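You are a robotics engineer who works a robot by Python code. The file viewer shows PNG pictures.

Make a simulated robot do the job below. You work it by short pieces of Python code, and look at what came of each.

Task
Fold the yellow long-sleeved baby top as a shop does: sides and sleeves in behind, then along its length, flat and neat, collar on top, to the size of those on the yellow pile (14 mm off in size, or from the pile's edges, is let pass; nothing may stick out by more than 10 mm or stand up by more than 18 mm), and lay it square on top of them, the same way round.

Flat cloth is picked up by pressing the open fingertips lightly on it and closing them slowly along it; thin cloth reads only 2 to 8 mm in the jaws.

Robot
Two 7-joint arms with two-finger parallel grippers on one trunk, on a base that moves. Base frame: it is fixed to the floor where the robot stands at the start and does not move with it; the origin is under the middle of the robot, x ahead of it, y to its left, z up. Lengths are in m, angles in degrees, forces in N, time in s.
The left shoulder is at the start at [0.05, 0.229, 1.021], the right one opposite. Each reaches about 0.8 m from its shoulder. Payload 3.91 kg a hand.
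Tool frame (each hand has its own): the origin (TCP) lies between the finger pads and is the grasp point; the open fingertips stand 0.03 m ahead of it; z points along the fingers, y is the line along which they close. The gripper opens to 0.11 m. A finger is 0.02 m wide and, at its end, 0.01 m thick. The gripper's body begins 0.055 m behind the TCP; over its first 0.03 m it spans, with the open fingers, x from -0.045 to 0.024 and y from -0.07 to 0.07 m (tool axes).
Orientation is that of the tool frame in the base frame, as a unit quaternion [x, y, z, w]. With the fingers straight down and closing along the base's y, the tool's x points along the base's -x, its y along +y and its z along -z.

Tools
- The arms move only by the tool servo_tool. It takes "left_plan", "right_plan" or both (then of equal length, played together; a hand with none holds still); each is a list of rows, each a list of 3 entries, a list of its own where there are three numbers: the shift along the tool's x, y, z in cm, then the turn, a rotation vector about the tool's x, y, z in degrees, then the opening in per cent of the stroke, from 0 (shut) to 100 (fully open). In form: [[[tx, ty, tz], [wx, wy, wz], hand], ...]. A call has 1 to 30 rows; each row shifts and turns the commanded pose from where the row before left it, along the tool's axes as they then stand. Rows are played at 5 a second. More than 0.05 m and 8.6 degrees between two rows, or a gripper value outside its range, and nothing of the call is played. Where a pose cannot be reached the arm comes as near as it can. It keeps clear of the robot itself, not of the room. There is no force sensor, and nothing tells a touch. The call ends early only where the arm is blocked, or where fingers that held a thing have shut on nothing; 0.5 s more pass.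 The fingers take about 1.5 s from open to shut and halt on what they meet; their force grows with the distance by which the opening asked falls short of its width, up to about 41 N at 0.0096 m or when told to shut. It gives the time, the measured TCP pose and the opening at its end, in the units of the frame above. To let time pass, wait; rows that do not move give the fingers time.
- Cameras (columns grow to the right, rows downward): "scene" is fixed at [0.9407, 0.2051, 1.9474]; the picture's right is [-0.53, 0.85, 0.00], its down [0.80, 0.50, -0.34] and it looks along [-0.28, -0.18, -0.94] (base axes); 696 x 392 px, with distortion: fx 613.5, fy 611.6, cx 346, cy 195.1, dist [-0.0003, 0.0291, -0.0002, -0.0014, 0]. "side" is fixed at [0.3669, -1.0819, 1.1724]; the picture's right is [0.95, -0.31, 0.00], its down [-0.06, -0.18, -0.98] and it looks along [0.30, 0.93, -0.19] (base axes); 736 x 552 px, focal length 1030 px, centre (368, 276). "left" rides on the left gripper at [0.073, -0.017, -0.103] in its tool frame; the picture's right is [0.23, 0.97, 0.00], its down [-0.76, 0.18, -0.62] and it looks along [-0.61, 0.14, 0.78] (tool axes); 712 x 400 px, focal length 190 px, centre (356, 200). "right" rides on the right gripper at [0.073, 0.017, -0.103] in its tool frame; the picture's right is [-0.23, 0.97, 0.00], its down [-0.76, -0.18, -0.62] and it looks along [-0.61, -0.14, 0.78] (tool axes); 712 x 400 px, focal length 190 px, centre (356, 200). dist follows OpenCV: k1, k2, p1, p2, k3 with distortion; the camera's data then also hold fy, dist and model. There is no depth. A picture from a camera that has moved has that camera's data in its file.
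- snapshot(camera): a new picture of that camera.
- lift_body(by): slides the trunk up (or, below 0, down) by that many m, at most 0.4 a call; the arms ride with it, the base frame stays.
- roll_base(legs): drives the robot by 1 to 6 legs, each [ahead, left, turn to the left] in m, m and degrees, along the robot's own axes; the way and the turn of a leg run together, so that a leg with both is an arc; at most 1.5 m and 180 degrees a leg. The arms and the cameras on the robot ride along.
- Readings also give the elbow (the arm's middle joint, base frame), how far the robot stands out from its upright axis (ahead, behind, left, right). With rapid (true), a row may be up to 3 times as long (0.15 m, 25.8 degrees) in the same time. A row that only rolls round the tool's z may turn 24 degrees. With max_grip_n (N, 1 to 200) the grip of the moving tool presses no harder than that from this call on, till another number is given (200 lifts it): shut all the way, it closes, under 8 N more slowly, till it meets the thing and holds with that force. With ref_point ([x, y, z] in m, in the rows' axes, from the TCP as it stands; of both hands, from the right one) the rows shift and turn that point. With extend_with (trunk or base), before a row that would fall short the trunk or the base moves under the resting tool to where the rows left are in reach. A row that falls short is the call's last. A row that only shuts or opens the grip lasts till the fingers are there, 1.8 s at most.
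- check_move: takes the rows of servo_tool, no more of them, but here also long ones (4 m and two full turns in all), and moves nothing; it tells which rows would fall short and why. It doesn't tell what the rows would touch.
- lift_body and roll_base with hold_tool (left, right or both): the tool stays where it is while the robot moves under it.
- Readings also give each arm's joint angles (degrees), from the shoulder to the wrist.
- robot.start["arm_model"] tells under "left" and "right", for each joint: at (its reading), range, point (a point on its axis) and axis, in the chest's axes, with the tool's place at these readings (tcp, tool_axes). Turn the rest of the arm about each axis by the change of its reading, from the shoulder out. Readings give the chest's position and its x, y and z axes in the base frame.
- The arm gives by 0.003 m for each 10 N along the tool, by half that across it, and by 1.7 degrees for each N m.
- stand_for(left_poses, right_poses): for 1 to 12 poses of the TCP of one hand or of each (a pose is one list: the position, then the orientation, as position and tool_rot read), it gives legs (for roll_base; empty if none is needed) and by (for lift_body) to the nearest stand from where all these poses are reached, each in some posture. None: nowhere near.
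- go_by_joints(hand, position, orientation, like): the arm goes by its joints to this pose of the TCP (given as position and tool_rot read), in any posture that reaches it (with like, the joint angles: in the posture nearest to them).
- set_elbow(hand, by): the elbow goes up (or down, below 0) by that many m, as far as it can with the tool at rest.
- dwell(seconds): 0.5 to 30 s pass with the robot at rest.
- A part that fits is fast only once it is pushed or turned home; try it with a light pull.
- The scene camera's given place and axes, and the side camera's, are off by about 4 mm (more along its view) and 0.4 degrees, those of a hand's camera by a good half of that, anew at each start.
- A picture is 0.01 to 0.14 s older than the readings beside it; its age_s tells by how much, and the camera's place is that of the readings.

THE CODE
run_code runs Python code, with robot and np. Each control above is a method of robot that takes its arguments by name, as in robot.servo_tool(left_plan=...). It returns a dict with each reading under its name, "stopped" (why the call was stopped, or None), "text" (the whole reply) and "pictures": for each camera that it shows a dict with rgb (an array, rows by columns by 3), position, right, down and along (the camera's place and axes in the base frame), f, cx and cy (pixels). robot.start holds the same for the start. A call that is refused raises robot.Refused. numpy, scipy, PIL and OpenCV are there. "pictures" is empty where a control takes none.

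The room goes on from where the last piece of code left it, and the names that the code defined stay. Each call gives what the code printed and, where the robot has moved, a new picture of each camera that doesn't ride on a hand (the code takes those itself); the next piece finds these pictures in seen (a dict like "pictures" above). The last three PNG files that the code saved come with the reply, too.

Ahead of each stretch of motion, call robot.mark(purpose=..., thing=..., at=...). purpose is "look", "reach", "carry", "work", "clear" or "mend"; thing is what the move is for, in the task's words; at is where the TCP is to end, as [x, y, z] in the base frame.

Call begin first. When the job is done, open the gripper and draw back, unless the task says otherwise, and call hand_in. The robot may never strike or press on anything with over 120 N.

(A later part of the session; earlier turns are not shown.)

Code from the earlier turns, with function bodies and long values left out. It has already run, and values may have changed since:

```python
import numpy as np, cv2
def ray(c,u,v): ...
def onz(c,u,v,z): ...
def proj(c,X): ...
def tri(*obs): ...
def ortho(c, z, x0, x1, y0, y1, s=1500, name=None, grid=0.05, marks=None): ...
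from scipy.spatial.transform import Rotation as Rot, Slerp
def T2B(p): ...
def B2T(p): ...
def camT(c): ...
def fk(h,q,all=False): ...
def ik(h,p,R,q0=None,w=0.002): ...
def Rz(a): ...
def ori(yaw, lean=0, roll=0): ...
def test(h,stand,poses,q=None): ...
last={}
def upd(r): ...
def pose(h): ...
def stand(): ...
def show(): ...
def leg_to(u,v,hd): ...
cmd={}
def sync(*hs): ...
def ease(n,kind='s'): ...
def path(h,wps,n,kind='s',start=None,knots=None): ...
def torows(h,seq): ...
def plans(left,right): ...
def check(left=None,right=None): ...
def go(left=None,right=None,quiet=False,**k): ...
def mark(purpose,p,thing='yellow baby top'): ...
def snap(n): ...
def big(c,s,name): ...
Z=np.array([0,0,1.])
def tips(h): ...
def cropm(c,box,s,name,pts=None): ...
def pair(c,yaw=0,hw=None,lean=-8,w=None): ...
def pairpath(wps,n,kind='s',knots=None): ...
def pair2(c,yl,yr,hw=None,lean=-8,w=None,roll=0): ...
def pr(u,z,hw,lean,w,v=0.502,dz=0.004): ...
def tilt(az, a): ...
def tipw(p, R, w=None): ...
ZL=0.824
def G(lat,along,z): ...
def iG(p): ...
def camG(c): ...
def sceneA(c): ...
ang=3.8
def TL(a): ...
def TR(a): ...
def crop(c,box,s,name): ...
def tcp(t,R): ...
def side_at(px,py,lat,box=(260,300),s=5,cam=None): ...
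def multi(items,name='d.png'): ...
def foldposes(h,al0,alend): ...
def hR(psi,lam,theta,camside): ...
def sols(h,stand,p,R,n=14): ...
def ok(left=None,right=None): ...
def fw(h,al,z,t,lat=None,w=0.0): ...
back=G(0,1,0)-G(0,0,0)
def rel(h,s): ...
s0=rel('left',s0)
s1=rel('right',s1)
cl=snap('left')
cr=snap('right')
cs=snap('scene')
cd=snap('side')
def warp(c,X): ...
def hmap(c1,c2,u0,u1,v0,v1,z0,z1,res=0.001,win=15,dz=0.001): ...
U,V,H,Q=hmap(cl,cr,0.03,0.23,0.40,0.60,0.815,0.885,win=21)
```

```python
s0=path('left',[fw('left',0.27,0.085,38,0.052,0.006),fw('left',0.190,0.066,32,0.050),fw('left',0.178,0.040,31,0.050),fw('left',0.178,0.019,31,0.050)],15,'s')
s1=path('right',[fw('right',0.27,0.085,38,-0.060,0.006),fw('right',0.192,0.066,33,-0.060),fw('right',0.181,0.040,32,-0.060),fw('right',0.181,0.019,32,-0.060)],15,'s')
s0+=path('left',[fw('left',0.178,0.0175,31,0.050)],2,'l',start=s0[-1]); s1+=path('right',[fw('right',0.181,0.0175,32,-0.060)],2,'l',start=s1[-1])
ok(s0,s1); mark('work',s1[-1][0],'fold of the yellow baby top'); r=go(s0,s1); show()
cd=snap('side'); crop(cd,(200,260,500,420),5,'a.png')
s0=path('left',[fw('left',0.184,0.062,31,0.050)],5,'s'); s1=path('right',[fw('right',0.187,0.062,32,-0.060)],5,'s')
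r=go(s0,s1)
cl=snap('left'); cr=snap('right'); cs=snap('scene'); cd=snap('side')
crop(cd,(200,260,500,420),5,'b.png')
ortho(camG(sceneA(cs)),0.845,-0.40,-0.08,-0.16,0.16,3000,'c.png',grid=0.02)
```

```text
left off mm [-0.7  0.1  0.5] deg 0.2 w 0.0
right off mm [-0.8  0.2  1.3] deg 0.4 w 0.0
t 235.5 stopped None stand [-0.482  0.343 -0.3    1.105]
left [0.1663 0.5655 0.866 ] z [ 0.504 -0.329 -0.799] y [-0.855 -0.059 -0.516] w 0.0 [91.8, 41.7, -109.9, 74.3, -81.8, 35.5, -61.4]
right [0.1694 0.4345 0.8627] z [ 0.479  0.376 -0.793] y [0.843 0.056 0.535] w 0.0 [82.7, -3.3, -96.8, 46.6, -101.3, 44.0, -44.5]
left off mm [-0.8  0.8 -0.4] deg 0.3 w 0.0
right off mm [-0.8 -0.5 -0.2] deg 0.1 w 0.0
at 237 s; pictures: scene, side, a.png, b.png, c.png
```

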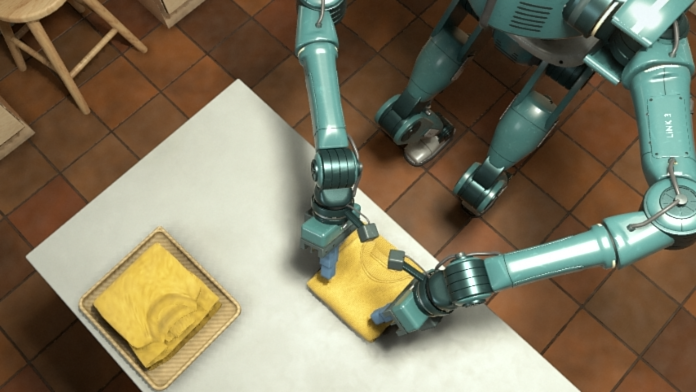

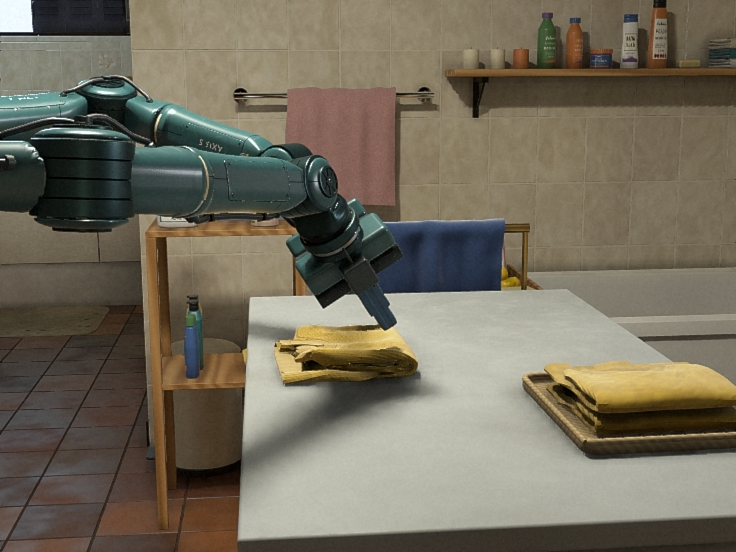

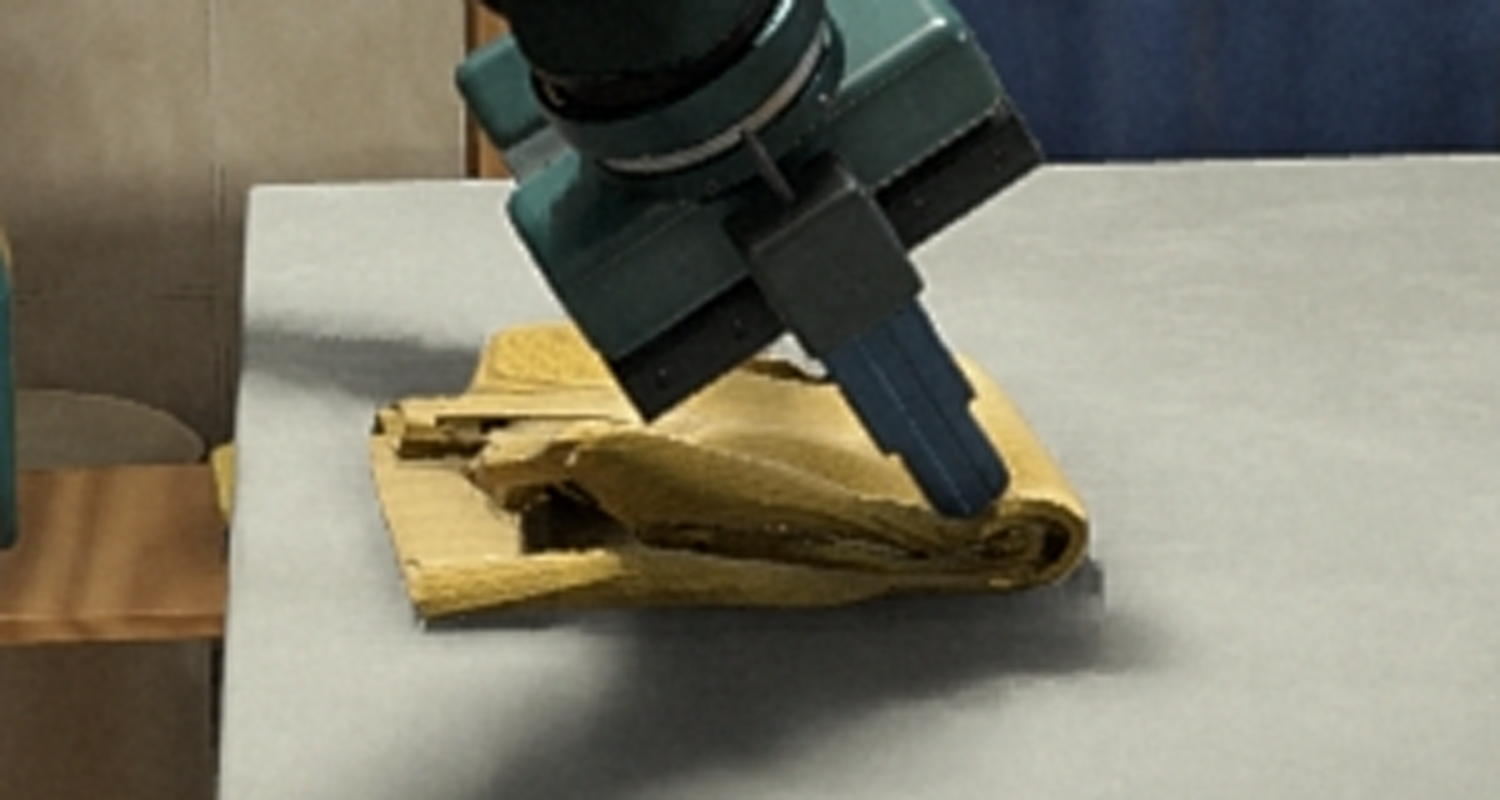

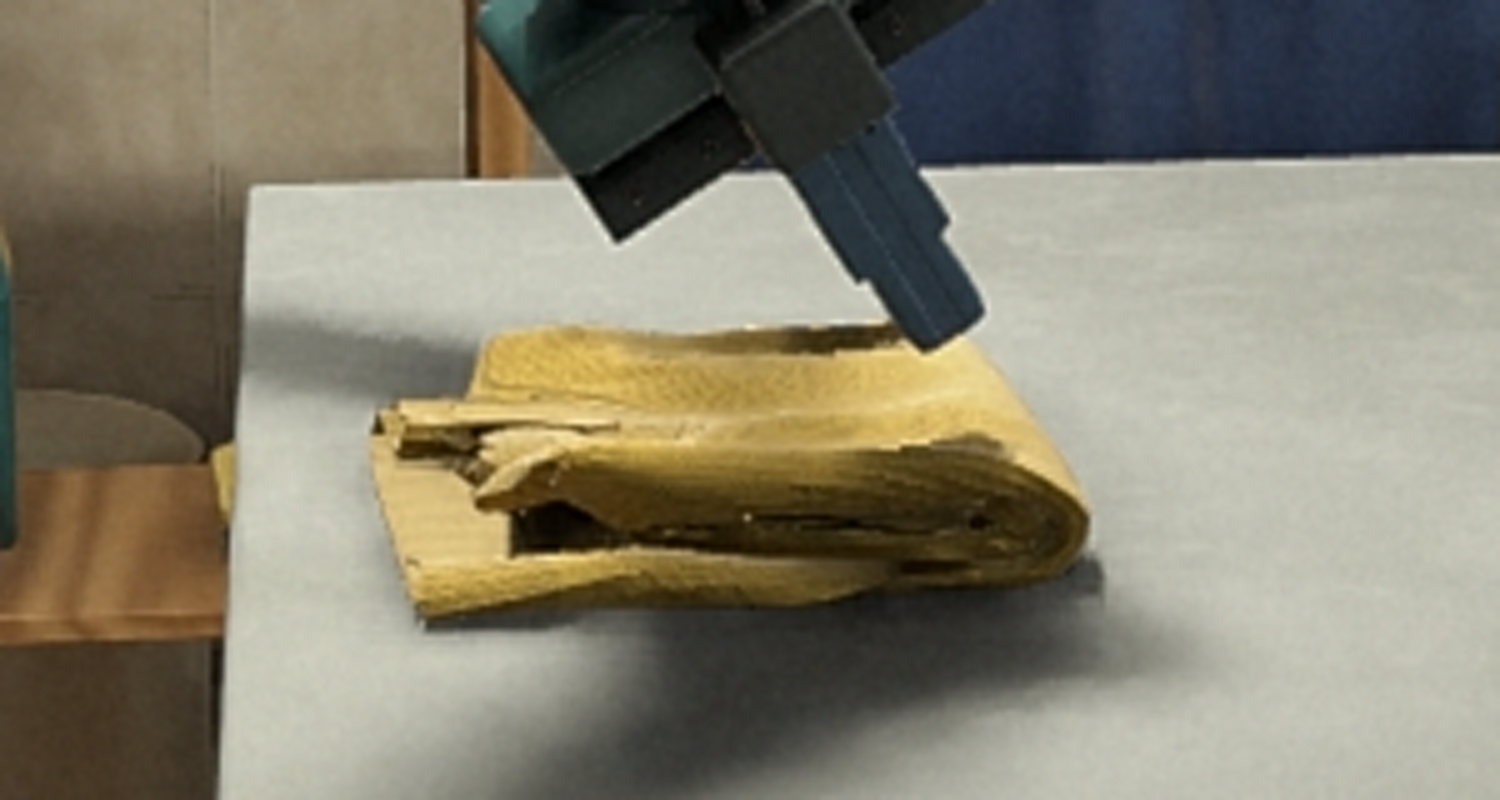

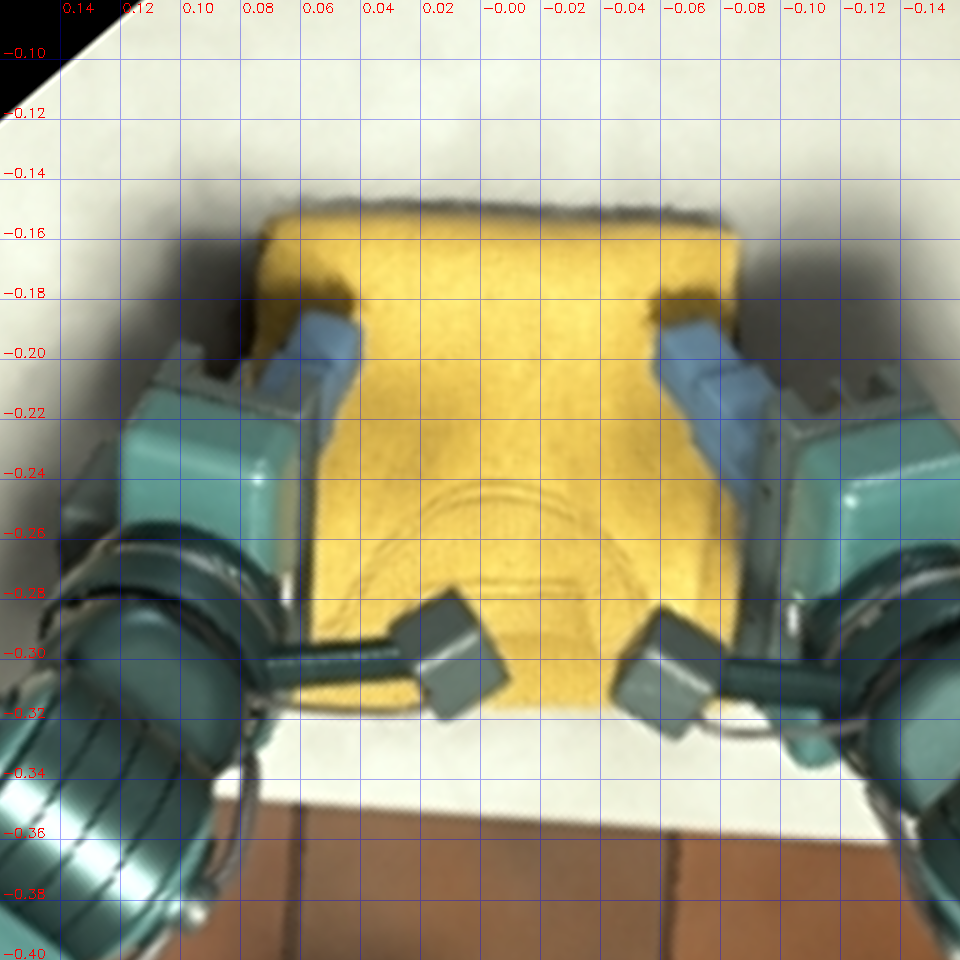

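```python
LAM={'left':28,'right':50}; CAM={'left':1,'right':-1}; LAT={'left':0.062,'right':-0.040}
def cp(h,c,psi,th,w=0.0,n=0.0):
    """clamp pose: c = point on the package's centre line level with the fingertips; n = shift along the package's normal"""
    R=hR(psi,LAM[h],th,CAM[h]); l=Rz(psi)@np.array([0,1.,0]); nn=Rot.from_rotvec(l*np.radians(th)).as_matrix()@Z
    return (np.array(c,float)+l*LAT[h]+nn*n-0.03*R[:,2],R,w)
seqA=[((-0.06,0.49,0.75),0,-35,0.045),((-0.012,0.49,0.76),0,-35,0.045),((-0.012,0.49,0.815),0,-30,0.04),((-0.012,0.49,0.826),0,0,0),((0.0,0.49,0.88),0,25,0),((0.05,0.48,0.97),0,50,0),((0.10,0.46,1.0),-20,55,0)]
seqB=[((0.33,0.45,1.0),-20,55,0),((0.38,0.38,1.02),-50,55,0),((0.42,0.30,1.02),-75,55,0),((0.424,0.25,1.01),-89,55,0),((0.424,0.27,0.95),-89,40,0),((0.424,0.29,0.895),-89,22,0)]
for zc in(1.105,1.02):
  for h,q0 in(('left',[26,45,-73,115,-51,-95,9]),('right',[50,12,-95,89,-60,-40,25])):
    print('---',h,zc)
    q=test(h,(-0.482,0.343,-0.3,zc),[cp(h,c,ps,th,0,n)[:2] for c,ps,th,n in seqA],np.array(q0,float))
    q=test(h,(-0.25,0.33,0,zc),[cp(h,c,ps,th,0,n)[:2] for c,ps,th,n in seqB],q)
```

```text
--- left 1.105
left [-0.108  0.538  0.772] [  15.   25.  -78.   83.  -91. -112.   37.] err 0.0000 0.0 elb [ 0.13  0.34 -0.28]
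left [-0.06   0.538  0.782] [  20.   23.  -75.   79.  -88. -107.   39.] err 0.0000 0.0 elb [ 0.15  0.33 -0.27]
left [-0.055  0.538  0.836] [  21.   29.  -74.   96.  -85. -103.   25.] err 0.0000 0.0 elb [ 0.16  0.36 -0.26]
left [-0.038  0.538  0.826] [ 22.  33. -70. 111. -58. -97.   3.] err 0.0000 0.0 elb [ 0.16  0.38 -0.25]
left [-0.024  0.538  0.891] [  32.   32.  -59.  125.  -26. -108.  -26.] err 0.0000 0.0 elb [ 0.2   0.38 -0.23]
left [0.033 0.528 0.99 ] [  36.  -13.  -15.  111.  -45. -112.  -91.] err 0.0000 0.0 elb [ 0.24  0.15 -0.23]
left [0.102 0.51  1.022] [  48.  -13.   -9.   98.  -28. -108. -105.] err 0.0000 0.0 elb [ 0.29  0.16 -0.19]
left [0.332 0.5   1.022] [  48.  -13.   -9.   98.  -28. -108. -105.] err 0.0000 0.0 elb [ 0.29  0.16 -0.19]
left [0.407 0.422 1.042] [  59.  -15.   -4.   79.   -8.  -95. -122.] err 0.0000 0.0 elb [ 0.32  0.15 -0.14]
left [0.462 0.327 1.042] [  75.  -17.   -1.   45.    8.  -78. -139.] err 0.0000 0.0 elb [ 0.34  0.14 -0.06]
left [0.472 0.266 1.032] [  92.  -19.   -1.    8.   23.  -60. -155.] err 0.0036 0.8 elb [0.34 0.13 0.03]
left [0.472 0.291 0.967] [  71.  -15.    4.   31.   30.  -63. -160.] err 0.0000 0.0 elb [ 0.34  0.15 -0.08]
left [0.471 0.315 0.905] [  64.   -1.  -31.   31.   89.  -46. -169.] err 0.0026 0.8 elb [ 0.34  0.21 -0.12]
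--- right 1.105
right [-0.102  0.427  0.776] [  47.   16. -115.   81. -100.  -66.   32.] err 0.0000 0.0 elb [ 0.27 -0.3  -0.21]
right [-0.054  0.427  0.786] [  51.   14. -114.   75.  -99.  -64.   38.] err 0.0000 0.0 elb [ 0.28 -0.29 -0.2 ]
right [-0.049  0.427  0.84 ] [  56.   20. -111.   90.  -90.  -56.   33.] err 0.0000 0.0 elb [ 0.29 -0.32 -0.17]
right [-0.031  0.427  0.826] [  60.   23. -109.   98.  -62.  -43.   35.] err 0.0000 0.0 elb [ 0.3  -0.33 -0.15]
right [-0.017  0.427  0.888] [  82.   23. -113.  109.  -20.  -36.   36.] err 0.0000 0.0 elb [ 0.34 -0.34 -0.05]
right [0.038 0.417 0.985] [ 116.   17. -128.  100.   10.   -5.   58.] err 0.0000 0.0 elb [ 0.33 -0.3   0.12]
right [0.068 0.405 1.016] [ 127.    9. -135.   99.   29.  -15.   68.] err 0.0000 0.0 elb [ 0.3  -0.26  0.18]
right [0.298 0.395 1.016] [ 127.    9. -135.  100.   29.  -16.   68.] err 0.0000 0.0 elb [ 0.3  -0.26  0.18]
right [0.325 0.348 1.036] [ 134.    2. -138.  100.   54.  -37.   71.] err 0.0000 0.0 elb [ 0.28 -0.22  0.21]
right [0.356 0.294 1.036] [ 132.   -3. -139.   91.   70.  -53.   71.] err 0.0000 0.0 elb [ 0.29 -0.2   0.2 ]
right [0.361 0.26  1.026] [ 129.   -4. -141.   86.   77.  -62.   74.] err 0.0000 0.0 elb [ 0.3  -0.19  0.18]
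right [0.361 0.284 0.962] [ 118.  -14. -144.   78.   72.  -72.   71.] err 0.0000 0.0 elb [ 0.32 -0.14  0.12]
right [0.361 0.307 0.902] [  99.  -20. -143.   62.   59.  -87.   59.] err 0.0000 0.0 elb [ 0.34 -0.11  0.03]
--- left 1.02
left [-0.108  0.538  0.772] [  21.   33.  -80.  103.  -91. -112.   22.] err 0.0000 0.0 elb [ 0.15  0.38 -0.25]
left [-0.06   0.538  0.782] [  25.   31.  -77.   99.  -86. -107.   24.] err 0.0000 0.0 elb [ 0.17  0.37 -0.25]
left [-0.055  0.538  0.836] [  28.   34.  -75.  112.  -81. -104.   12.] err 0.0000 0.0 elb [ 0.18  0.39 -0.23]
left [-0.038  0.538  0.826] [  30.   35.  -69.  124.  -52. -103.   -9.] err 0.0000 0.0 elb [ 0.19  0.39 -0.23]
left [-0.024  0.538  0.891] [  30.   19.  -42.  131.  -32. -112.  -51.] err 0.0000 0.0 elb [ 0.21  0.32 -0.25]
left [0.033 0.528 0.99 ] [  47.  -20.  -10.  109.  -52. -112. -102.] err 0.0086 3.6 elb [ 0.27  0.12 -0.18]
left [0.102 0.51  1.022] [  61.  -20.   -1.   93.  -37. -112. -114.] err 0.0000 0.0 elb [ 0.31  0.12 -0.12]
left [0.332 0.5   1.022] [  61.  -20.   -1.   93.  -37. -112. -114.] err 0.0000 0.0 elb [ 0.31  0.12 -0.12]
left [0.407 0.422 1.042] [  72.  -20.    5.   72.  -15. -100. -126.] err 0.0000 0.0 elb [ 0.33  0.12 -0.07]
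left [0.462 0.327 1.042] [  90.  -20.   12.   33.   -1.  -80. -141.] err 0.0000 0.0 elb [0.34 0.13 0.02]
left [0.472 0.266 1.032] [ 100.  -19.   14.    8.    9.  -65. -153.] err 0.0120 2.9 elb [0.34 0.13 0.07]
left [0.472 0.291 0.967] [  81.  -19.   20.   30.   16.  -70. -159.] err 0.0000 0.0 elb [ 0.34  0.13 -0.03]
left [0.471 0.315 0.905] [  68.  -18.   28.   39.   30.  -68. -169.] err 0.0000 0.0 elb [ 0.33  0.14 -0.09]
--- right 1.02
right [-0.102  0.427  0.776] [  51.   23. -108.   99.  -94.  -56.   21.] err 0.0000 0.0 elb [ 0.27 -0.33 -0.19]
right [-0.054  0.427  0.786] [  55.   22. -106.   94.  -93.  -53.   28.] err 0.0000 0.0 elb [ 0.29 -0.33 -0.17]
right [-0.049  0.427  0.84 ] [  60.   25. -102.  105.  -80.  -47.   21.] err 0.0000 0.0 elb [ 0.3  -0.34 -0.15]
right [-0.031  0.427  0.826] [  67.   26. -104.  111.  -44.  -42.   21.] err 0.0000 0.0 elb [ 0.31 -0.35 -0.11]
right [-0.017  0.427  0.888] [  91.   26. -107.  116.   -0.  -36.   24.] err 0.0000 0.0 elb [ 0.34 -0.35 -0.  ]
right [0.038 0.417 0.985] [ 94.  26. -85.  99.  79. -38. -29.] err 0.0000 0.0 elb [ 0.34 -0.35  0.02]
right [0.068 0.405 1.016] [ 99.  23. -83.  97.  65. -50.  -1.] err 0.0000 0.0 elb [ 0.34 -0.33  0.05]
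right [0.298 0.395 1.016] [ 99.  23. -83.  97.  64. -50.  -1.] err 0.0000 0.0 elb [ 0.34 -0.33  0.05]
right [0.325 0.348 1.036] [104.  19. -86.  96.  51. -73.  27.] err 0.0000 0.0 elb [ 0.34 -0.31  0.07]
right [0.356 0.294 1.036] [106.  14. -90.  87.  48. -88.  40.] err 0.0000 0.0 elb [ 0.34 -0.29  0.08]
right [0.361 0.26  1.026] [107.  13. -93.  83.  48. -95.  48.] err 0.0000 0.0 elb [ 0.34 -0.28  0.09]
right [0.361 0.284 0.962] [ 103.    4. -103.   79.   42.  -98.   47.] err 0.0000 0.0 elb [ 0.35 -0.23  0.06]
right [0.361 0.307 0.902] [  97.   -7. -115.   69.   36. -101.   42.] err 0.0000 0.0 elb [ 0.35 -0.17  0.03]
at 237 s; pictures: none, as the robot has not moved
```

```python
TOE=18
def sp(h,c,th,w=0.0,n=0.0,hw=0.043,psi=0):
    """side clamp: c = midpoint of the two fingertips"""
    sg=1 if h=='left' else -1
    R=hR(psi,-sg*TOE,th,sg); l=Rz(psi)@np.array([0,1.,0]); nn=Rot.from_rotvec(l*np.radians(th)).as_matrix()@Z
    return (np.array(c,float)+l*sg*hw+nn*n-0.03*R[:,2],R,w)
seqA=[((-0.07,0.34,0.78),-15,0.04),((-0.01,0.34,0.79),-15,0.04),((-0.01,0.34,0.826),0,0),((0.0,0.34,0.88),20,0),((0.04,0.34,0.96),40,0),((0.10,0.34,1.0),45,0)]
seqB=[((0.29,0.26,1.0),45,0),((0.40,0.25,1.0),45,0),((0.39,0.25,0.94),32,0),((0.375,0.25,0.888),14,0)]
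for zc in(1.105,):
  for h,q0 in(('left',[50,20,-95,95,-60,-50,25]),('right',[50,20,-95,95,-60,-50,25])):
    print('---',h,zc)
    q=test(h,(-0.482,0.343,-0.3,zc),[sp(h,c,th,0,n)[:2] for c,th,n in seqA],np.array(q0,float))
    q=test(h,(-0.29,0.26,0,zc),[sp(h,c,th,0,n)[:2] for c,th,n in seqB],q)
print('pkg centre',G(-0.005,0.238,0))
pc=G(0.012,0.222,ZL+0.008)
q=test('left',stand(),[tipw(pc,ori(94))[:2],tipw((0.12,0.42,pc[2]),ori(45))[:2],tipw((0.057,0.335,pc[2]),ori(1.5))[:2]],np.array(last['left_joint angles']))
```

```text
--- left 1.105
left [-0.108  0.392  0.811] [  33.   34. -101.  108.  -82.  -79.   18.] err 0.0000 0.0 elb [ 0.19  0.39 -0.23]
left [-0.048  0.392  0.821] [ 38.  33. -98. 104. -76. -73.  22.] err 0.0000 0.0 elb [ 0.22  0.38 -0.21]
left [-0.039  0.392  0.826] [ 42.  36. -95. 113. -56. -68.  14.] err 0.0000 0.0 elb [ 0.22  0.4  -0.2 ]
left [-0.027  0.392  0.89 ] [ 56.  39. -89. 128. -13. -71.  -0.] err 0.0000 0.0 elb [ 0.26  0.41 -0.14]
left [0.018 0.392 0.978] [ 73.  36. -73. 121.  36. -75. -15.] err 0.0000 0.0 elb [ 0.3   0.4  -0.07]
left [0.08  0.392 1.02 ] [ 79.  31. -69. 105.  51. -73. -27.] err 0.0000 0.0 elb [ 0.32  0.37 -0.04]
left [0.27  0.312 1.02 ] [ 79.  32. -69. 105.  51. -73. -27.] err 0.0000 0.0 elb [ 0.32  0.38 -0.04]
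left [0.38  0.302 1.02 ] [ 82.  20. -68.  74.  55. -63. -44.] err 0.0000 0.0 elb [ 0.35  0.32 -0.03]
left [0.366 0.302 0.955] [ 69.  24. -70.  86.  31. -52. -32.] err 0.0000 0.0 elb [ 0.32  0.34 -0.1 ]
left [0.347 0.302 0.895] [ 51.  24. -65.  89.  -9. -41. -19.] err 0.0000 0.0 elb [ 0.28  0.34 -0.18]
--- right 1.105
right [-0.108  0.288  0.811] [  34.   35. -102.  108.  -82.  -78.   19.] err 0.0000 0.0 elb [ 0.19 -0.39 -0.22]
right [-0.048  0.288  0.821] [ 39.  34. -98. 104. -77. -72.  23.] err 0.0000 0.0 elb [ 0.22 -0.38 -0.21]
right [-0.039  0.288  0.826] [ 42.  37. -96. 113. -56. -67.  15.] err 0.0000 0.0 elb [ 0.22 -0.4  -0.19]
right [-0.027  0.288  0.89 ] [ 57.  40. -90. 128. -13. -70.   0.] err 0.0000 0.0 elb [ 0.26 -0.41 -0.14]
right [0.018 0.288 0.978] [ 74.  37. -75. 121.  37. -73. -15.] err 0.0000 0.0 elb [ 0.3  -0.4  -0.07]
right [0.08  0.288 1.02 ] [ 80.  32. -70. 105.  52. -72. -27.] err 0.0000 0.0 elb [ 0.32 -0.38 -0.04]
right [0.27  0.208 1.02 ] [ 80.  32. -70. 105.  51. -72. -26.] err 0.0000 0.0 elb [ 0.32 -0.38 -0.04]
right [0.38  0.198 1.02 ] [ 82.  23. -69.  76.  57. -62. -45.] err 0.0000 0.0 elb [ 0.34 -0.33 -0.03]
right [0.366 0.198 0.955] [ 69.  27. -70.  87.  32. -51. -33.] err 0.0000 0.0 elb [ 0.32 -0.36 -0.09]
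right [0.347 0.198 0.895] [ 49.  27. -64.  91.  -8. -39. -20.] err 0.0000 0.0 elb [ 0.27 -0.35 -0.18]
pkg centre [0.12589312 0.49675853 0.        ]
left [0.141 0.515 0.862] [  93.   16. -113.   46.  -72.   76.  -58.] err 0.0000 0.0 elb [0.35 0.29 0.01]
left [0.12  0.42  0.862] [  92.    7. -110.   48.  -74.   77.  -96.] err 0.0000 0.0 elb [0.36 0.25 0.01]
left [0.057 0.335 0.862] [  94.    3. -108.   61.  -78.   76. -122.] err 0.0000 0.0 elb [0.36 0.23 0.01]
at 237 s; pictures: none, as the robot has not moved
```

```python
L0=ori(94); pc=G(0.012,0.207,ZL+0.007)
s1=path('right',[fw('right',0.26,0.10,36,-0.10,0.02),tipw((-0.06,0.25,0.96),tilt(10,50)@ori(-100,-15),0.08)],15,'s')
s0=[cmd['left']]*2+path('left',[tipw(G(0.030,0.200,ZL+0.058),tilt(ang,14)@ori(94,-10),0.035),tipw(G(0.012,0.207,ZL+0.036),L0,0.048),tipw(pc,L0,0.048)],13,'s',knots=[0.38,0.76,1])
ok(s0,s1); mark('reach',s0[-1][0],'folded yellow baby top'); r=go(s0,s1)
s0=path('left',[tipw((0.145,0.455,pc[2]),ori(58)),tipw((0.118,0.375,pc[2]),ori(18)),tipw((0.085,0.33,pc[2]),ori(2.5)),tipw((0.062,0.322,pc[2]),ori(1.5))],22,'s',knots=[0.33,0.69,0.9,1])
print(np.round(iG(pose('left')[0]),4),pose('left')[0][2]-0.03-ZL)
ok(s0); mark('carry',s0[-1][0],'folded yellow baby top'); r=go(s0); show()
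cl=snap('left'); cr=snap('right'); cs=snap('scene'); cd=snap('side')
crop(cd,(160,260,460,460),5,'a.png'); big(cl,2,'b.png'); big(cr,2,'c.png')
```

```text
Traceback (most recent call last):
  File "code99", line 4, in <module>
    ok(s0,s1); mark('reach',s0[-1][0],'folded yellow baby top'); r=go(s0,s1)
    ~~^^^^^^^
  File "code84", line 4, in ok
    if 'every row is in reach' not in t: raise RuntimeError(t)
                                         ^^^^^^^^^^^^^^^^^^^^^
RuntimeError: right hand would fall short: row 15 (row 15: joint 4 at its end (1 is at the shoulder); short by 0.012 m and 1.0 degrees; the last pose is in reach with the trunk moved by 0.05 m; with extend_with the robot looks for a place from which the rows are in reach)
at 237 s; pictures: scene, side
```

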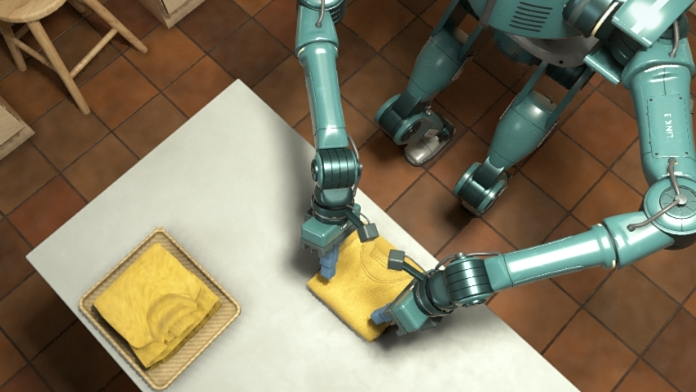

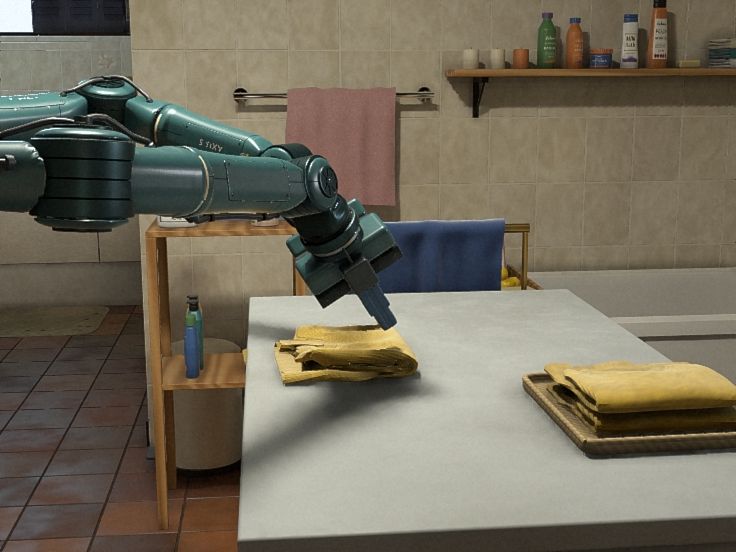

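```python
def toT(h,q,stn=None):
    bu,bv,hd,zc=stn or stand(); p,R=fk(h,q); return Rz(hd)@p+np.array([bu,bv,zc]),Rz(hd)@R
pre=sp('right',(-0.075,0.34,0.785),-15,0.09,0.04)
qpre=test('right',stand(),[pre[:2]],np.array([34,35,-102,108,-82,-78,19.]))
Rr_=tilt(15,48)@ori(-100,-12); rest=tipw((-0.015,0.27,0.93),Rr_,0.09)
qr=test('right',stand(),[rest[:2]],np.array([90,30,-100,115,-130,50,-5.]))
for t in np.linspace(0,1,9):
    p,R=toT('right',qr+(qpre-qr)*t); print(np.round(p+0.03*R[:,2],3),np.round(R[:,2],2))
print('direct')
qn=np.array(last['right_joint angles'])
for t in np.linspace(0,1,9):
    p,R=toT('right',qn+(qpre-qn)*t); print(np.round(p+0.03*R[:,2],3),np.round(R[:,2],2))
```

```text
right [-0.113  0.288  0.816] [  33.   35. -102.  109.  -82.  -79.   18.] err 0.0000 0.0 elb [ 0.19 -0.39 -0.22]
right [-0.036  0.258  0.948] [  85.   50.  -95.  134. -149.   60.   16.] err 0.0000 0.0 elb [ 0.27 -0.45 -0.02]
[-0.015  0.27   0.93 ] [ 0.71  0.39 -0.59]
[-0.065  0.328  0.885] [ 0.46  0.63 -0.63]
[-0.114  0.376  0.87 ] [ 0.24  0.82 -0.52]
[-0.148  0.41   0.879] [ 0.11  0.95 -0.31]
[-0.157  0.425  0.898] [ 0.12  0.99 -0.05]
[-0.144  0.421  0.91 ] [0.26 0.95 0.18]
[-0.117  0.397  0.903] [0.49 0.81 0.32]
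[-0.092  0.354  0.873] [0.73 0.59 0.33]
[-0.085  0.297  0.824] [0.92 0.31 0.25]
direct
[0.176 0.446 0.882] [ 0.48  0.38 -0.8 ]
[0.146 0.477 0.845] [ 0.43  0.59 -0.68]
[0.108 0.498 0.823] [ 0.39  0.76 -0.52]
[0.068 0.504 0.815] [ 0.39  0.86 -0.32]
[0.031 0.493 0.816] [ 0.43  0.89 -0.11]
[-0.001  0.466  0.823] [0.53 0.85 0.07]
[-0.028  0.422  0.828] [0.66 0.73 0.2 ]
[-0.055  0.365  0.829] [0.8  0.54 0.26]
[-0.085  0.297  0.824] [0.92 0.31 0.25]
at 237 s; pictures: none, as the robot has not moved
```

```python
s1=path('right',[fw('right',0.26,0.10,36,-0.11,0.03),rest],15,'s')
s0=[cmd['left']]*2+path('left',[tipw(G(0.030,0.200,ZL+0.058),tilt(ang,14)@ori(94,-10),0.035),tipw(G(0.012,0.207,ZL+0.036),L0,0.048),tipw(pc,L0,0.048)],13,'s',knots=[0.38,0.76,1])
ok(s0,s1); mark('reach',s0[-1][0],'folded yellow baby top'); r=go(s0,s1)
s0=path('left',[tipw((0.145,0.455,pc[2]),ori(58)),tipw((0.118,0.375,pc[2]),ori(18)),tipw((0.085,0.33,pc[2]),ori(2.5)),tipw((0.062,0.322,pc[2]),ori(1.5))],22,'s',knots=[0.33,0.69,0.9,1])
print(np.round(iG(pose('left')[0]),4),pose('left')[0][2]-0.03-ZL)
print(robot.check_move(**plans(s0,None))['text'])
cl=snap('left'); cr=snap('right'); cs=snap('scene'); cd=snap('side')
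crop(cd,(160,260,460,460),5,'a.png'); big(cl,2,'b.png'); big(cr,2,'c.png')
```

```text
left off mm [-0.8 -0.6  4.4] deg 0.4 w 0.0468
right off mm [-0.2 -0.7 -0.5] deg 0.1 w 0.0897
[0.0115 0.2078] 0.011399999999999966
every row is in reach
at 241 s; pictures: scene, side, a.png, b.png, c.png
```

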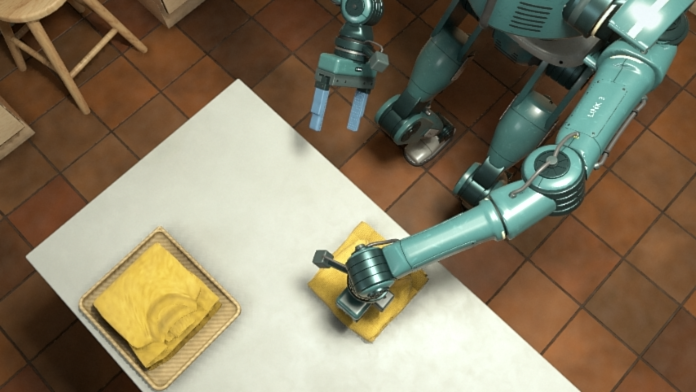

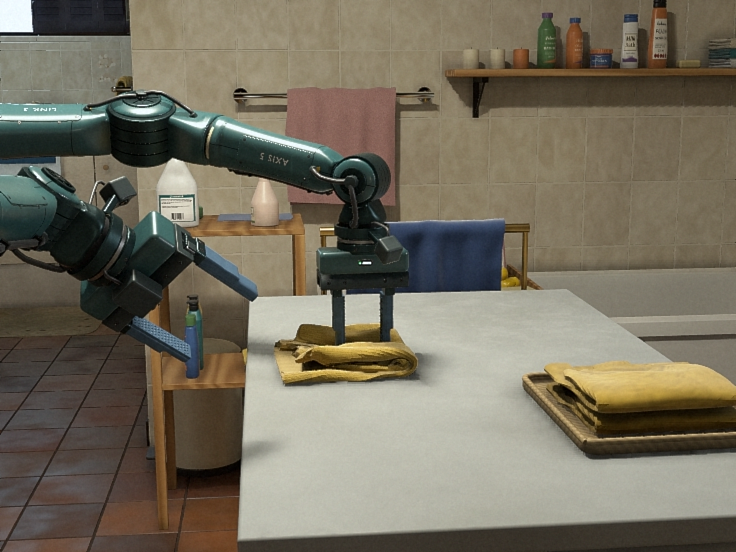

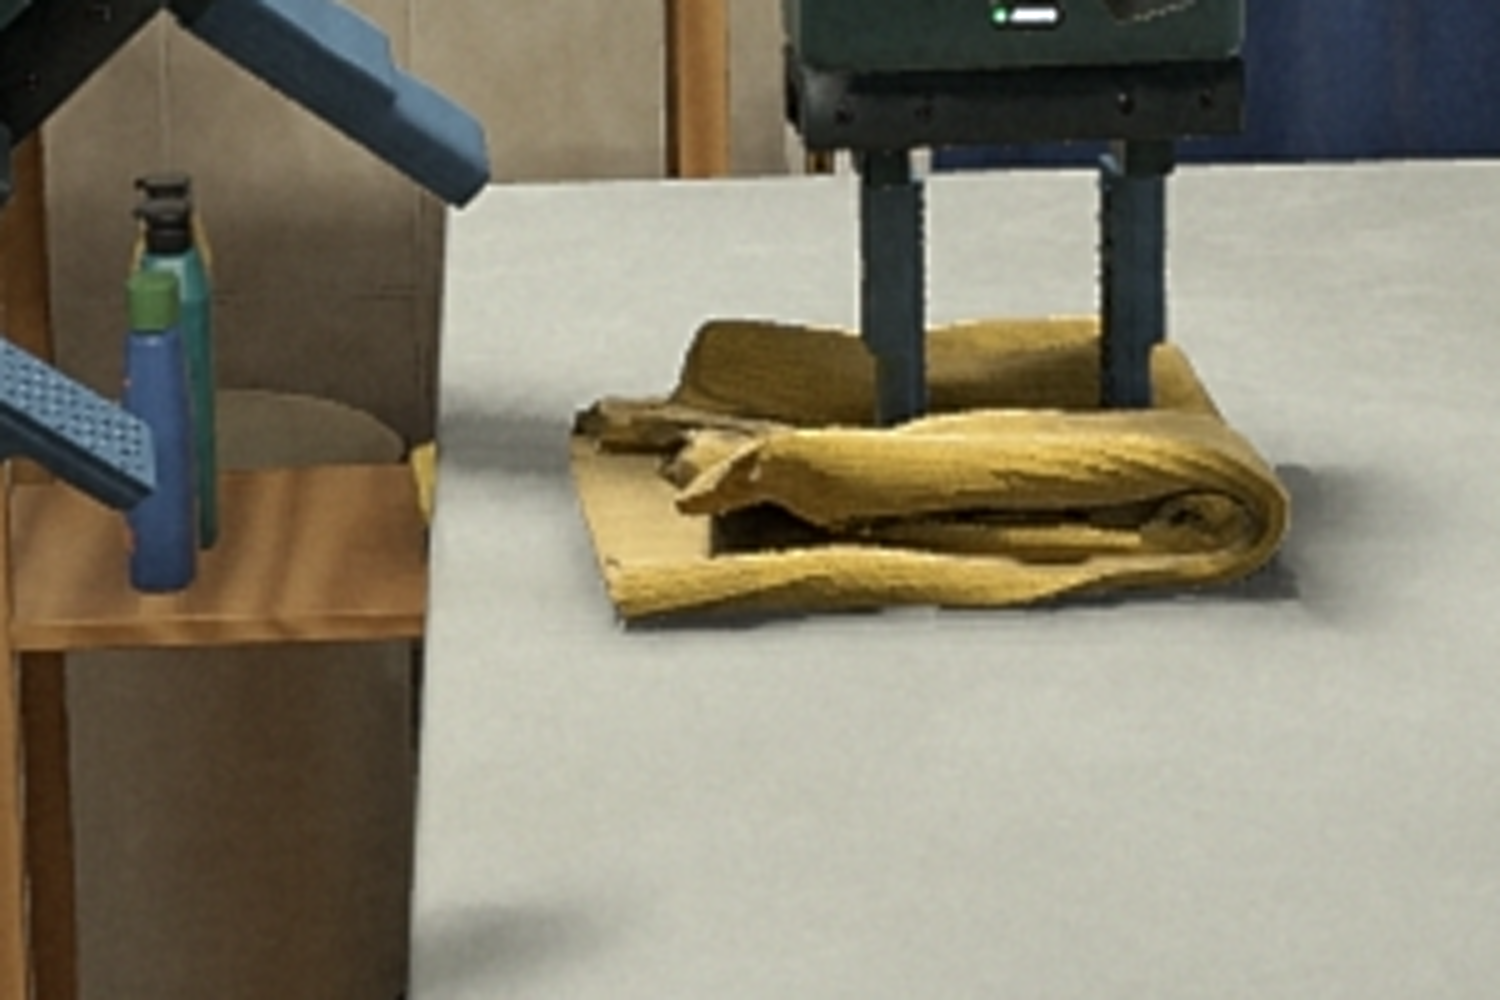

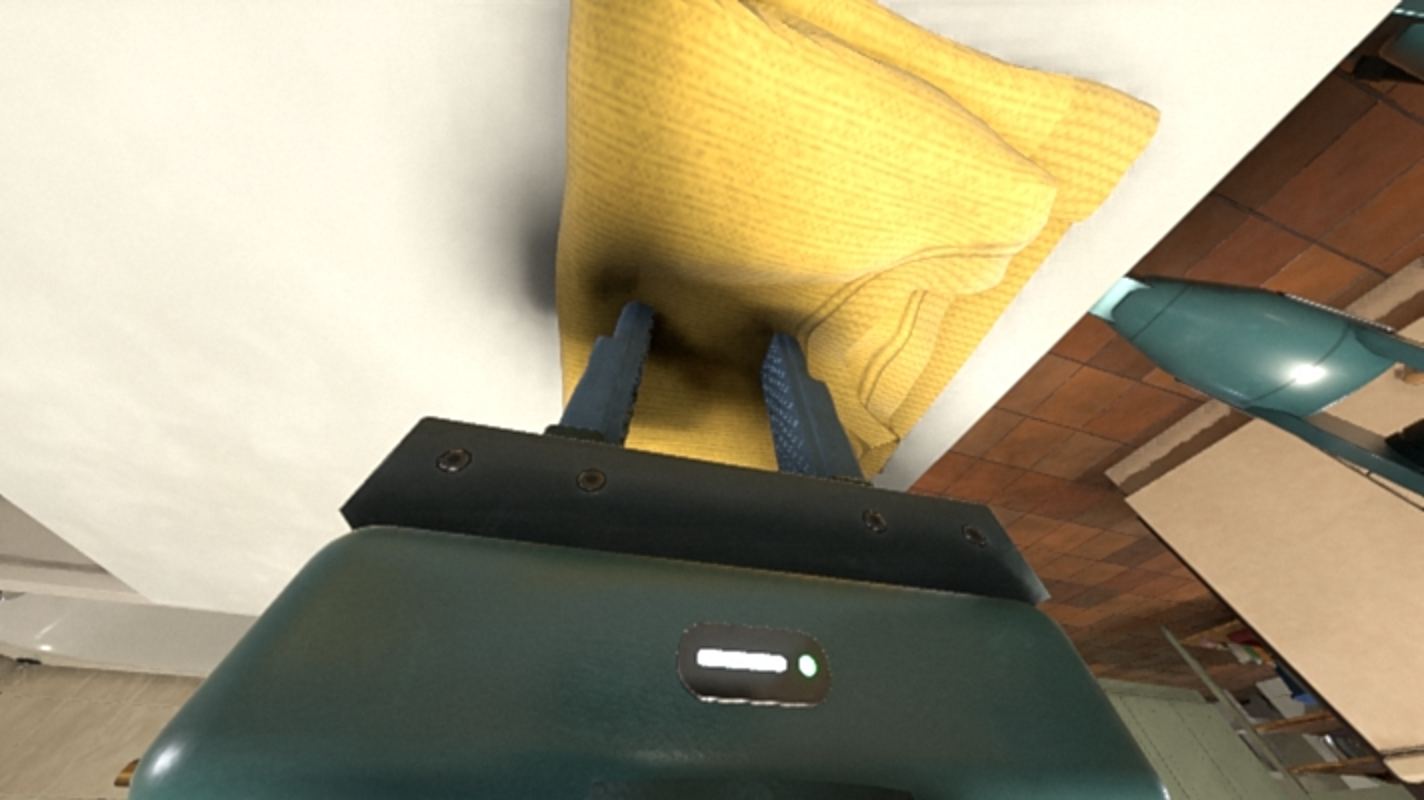

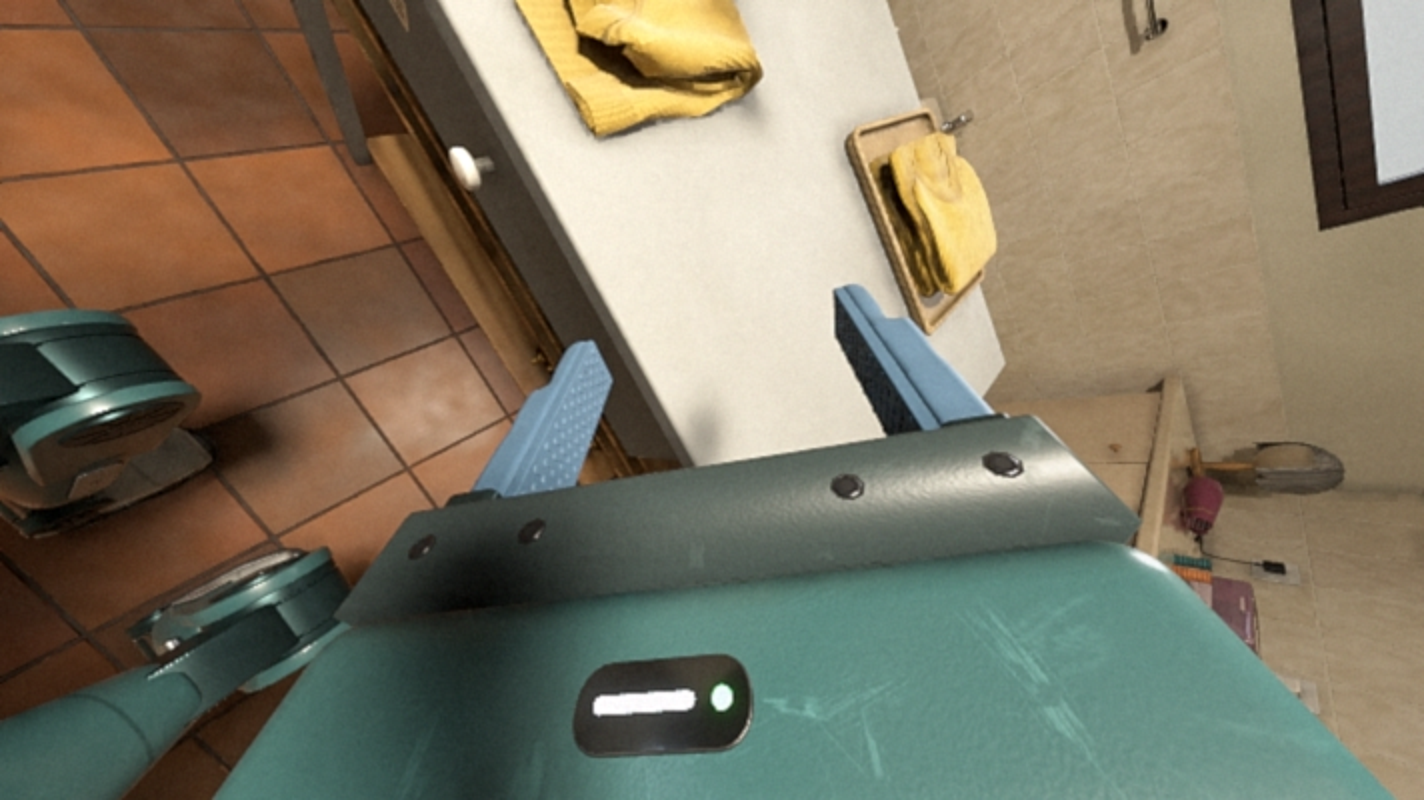

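```python
zp=ZL+0.0115
s0=path('left',[tipw(G(0.012,0.207,zp),L0)],1,'l')
s0+=path('left',[tipw((0.145,0.455,zp),ori(58)),tipw((0.118,0.375,zp),ori(18)),tipw((0.085,0.33,zp),ori(2.5)),tipw((0.062,0.322,zp),ori(1.5))],22,'s',knots=[0.33,0.69,0.9,1],start=s0[-1])
ok(s0); mark('carry',s0[-1][0],'folded yellow baby top'); r=go(s0); show()
cl=snap('left'); cr=snap('right'); cs=snap('scene'); cd=snap('side')
crop(cd,(160,280,460,480),5,'a.png'); big(cl,2,'b.png'); big(cr,2,'c.png')
```

```text
left off mm [-0.1  0.1  1.2] deg 0.2 w 0.0469
t 246.0 stopped None stand [-0.482  0.343 -0.3    1.11 ]
left [0.0619 0.3221 0.8667] z [ 0.002  0.002 -1.   ] y [-0.029  1.     0.002] w 0.0469 [93.7, 0.6, -108.6, 58.2, -77.0, 76.4, -122.4]
right [-0.0361  0.2579  0.9468] z [ 0.71   0.385 -0.59 ] y [ 0.696 -0.251  0.673] w 0.0897 [88.0, 49.1, -99.6, 134.1, -150.6, 59.2, 18.6]
at 247 s; pictures: scene, side, a.png, b.png, c.png
```

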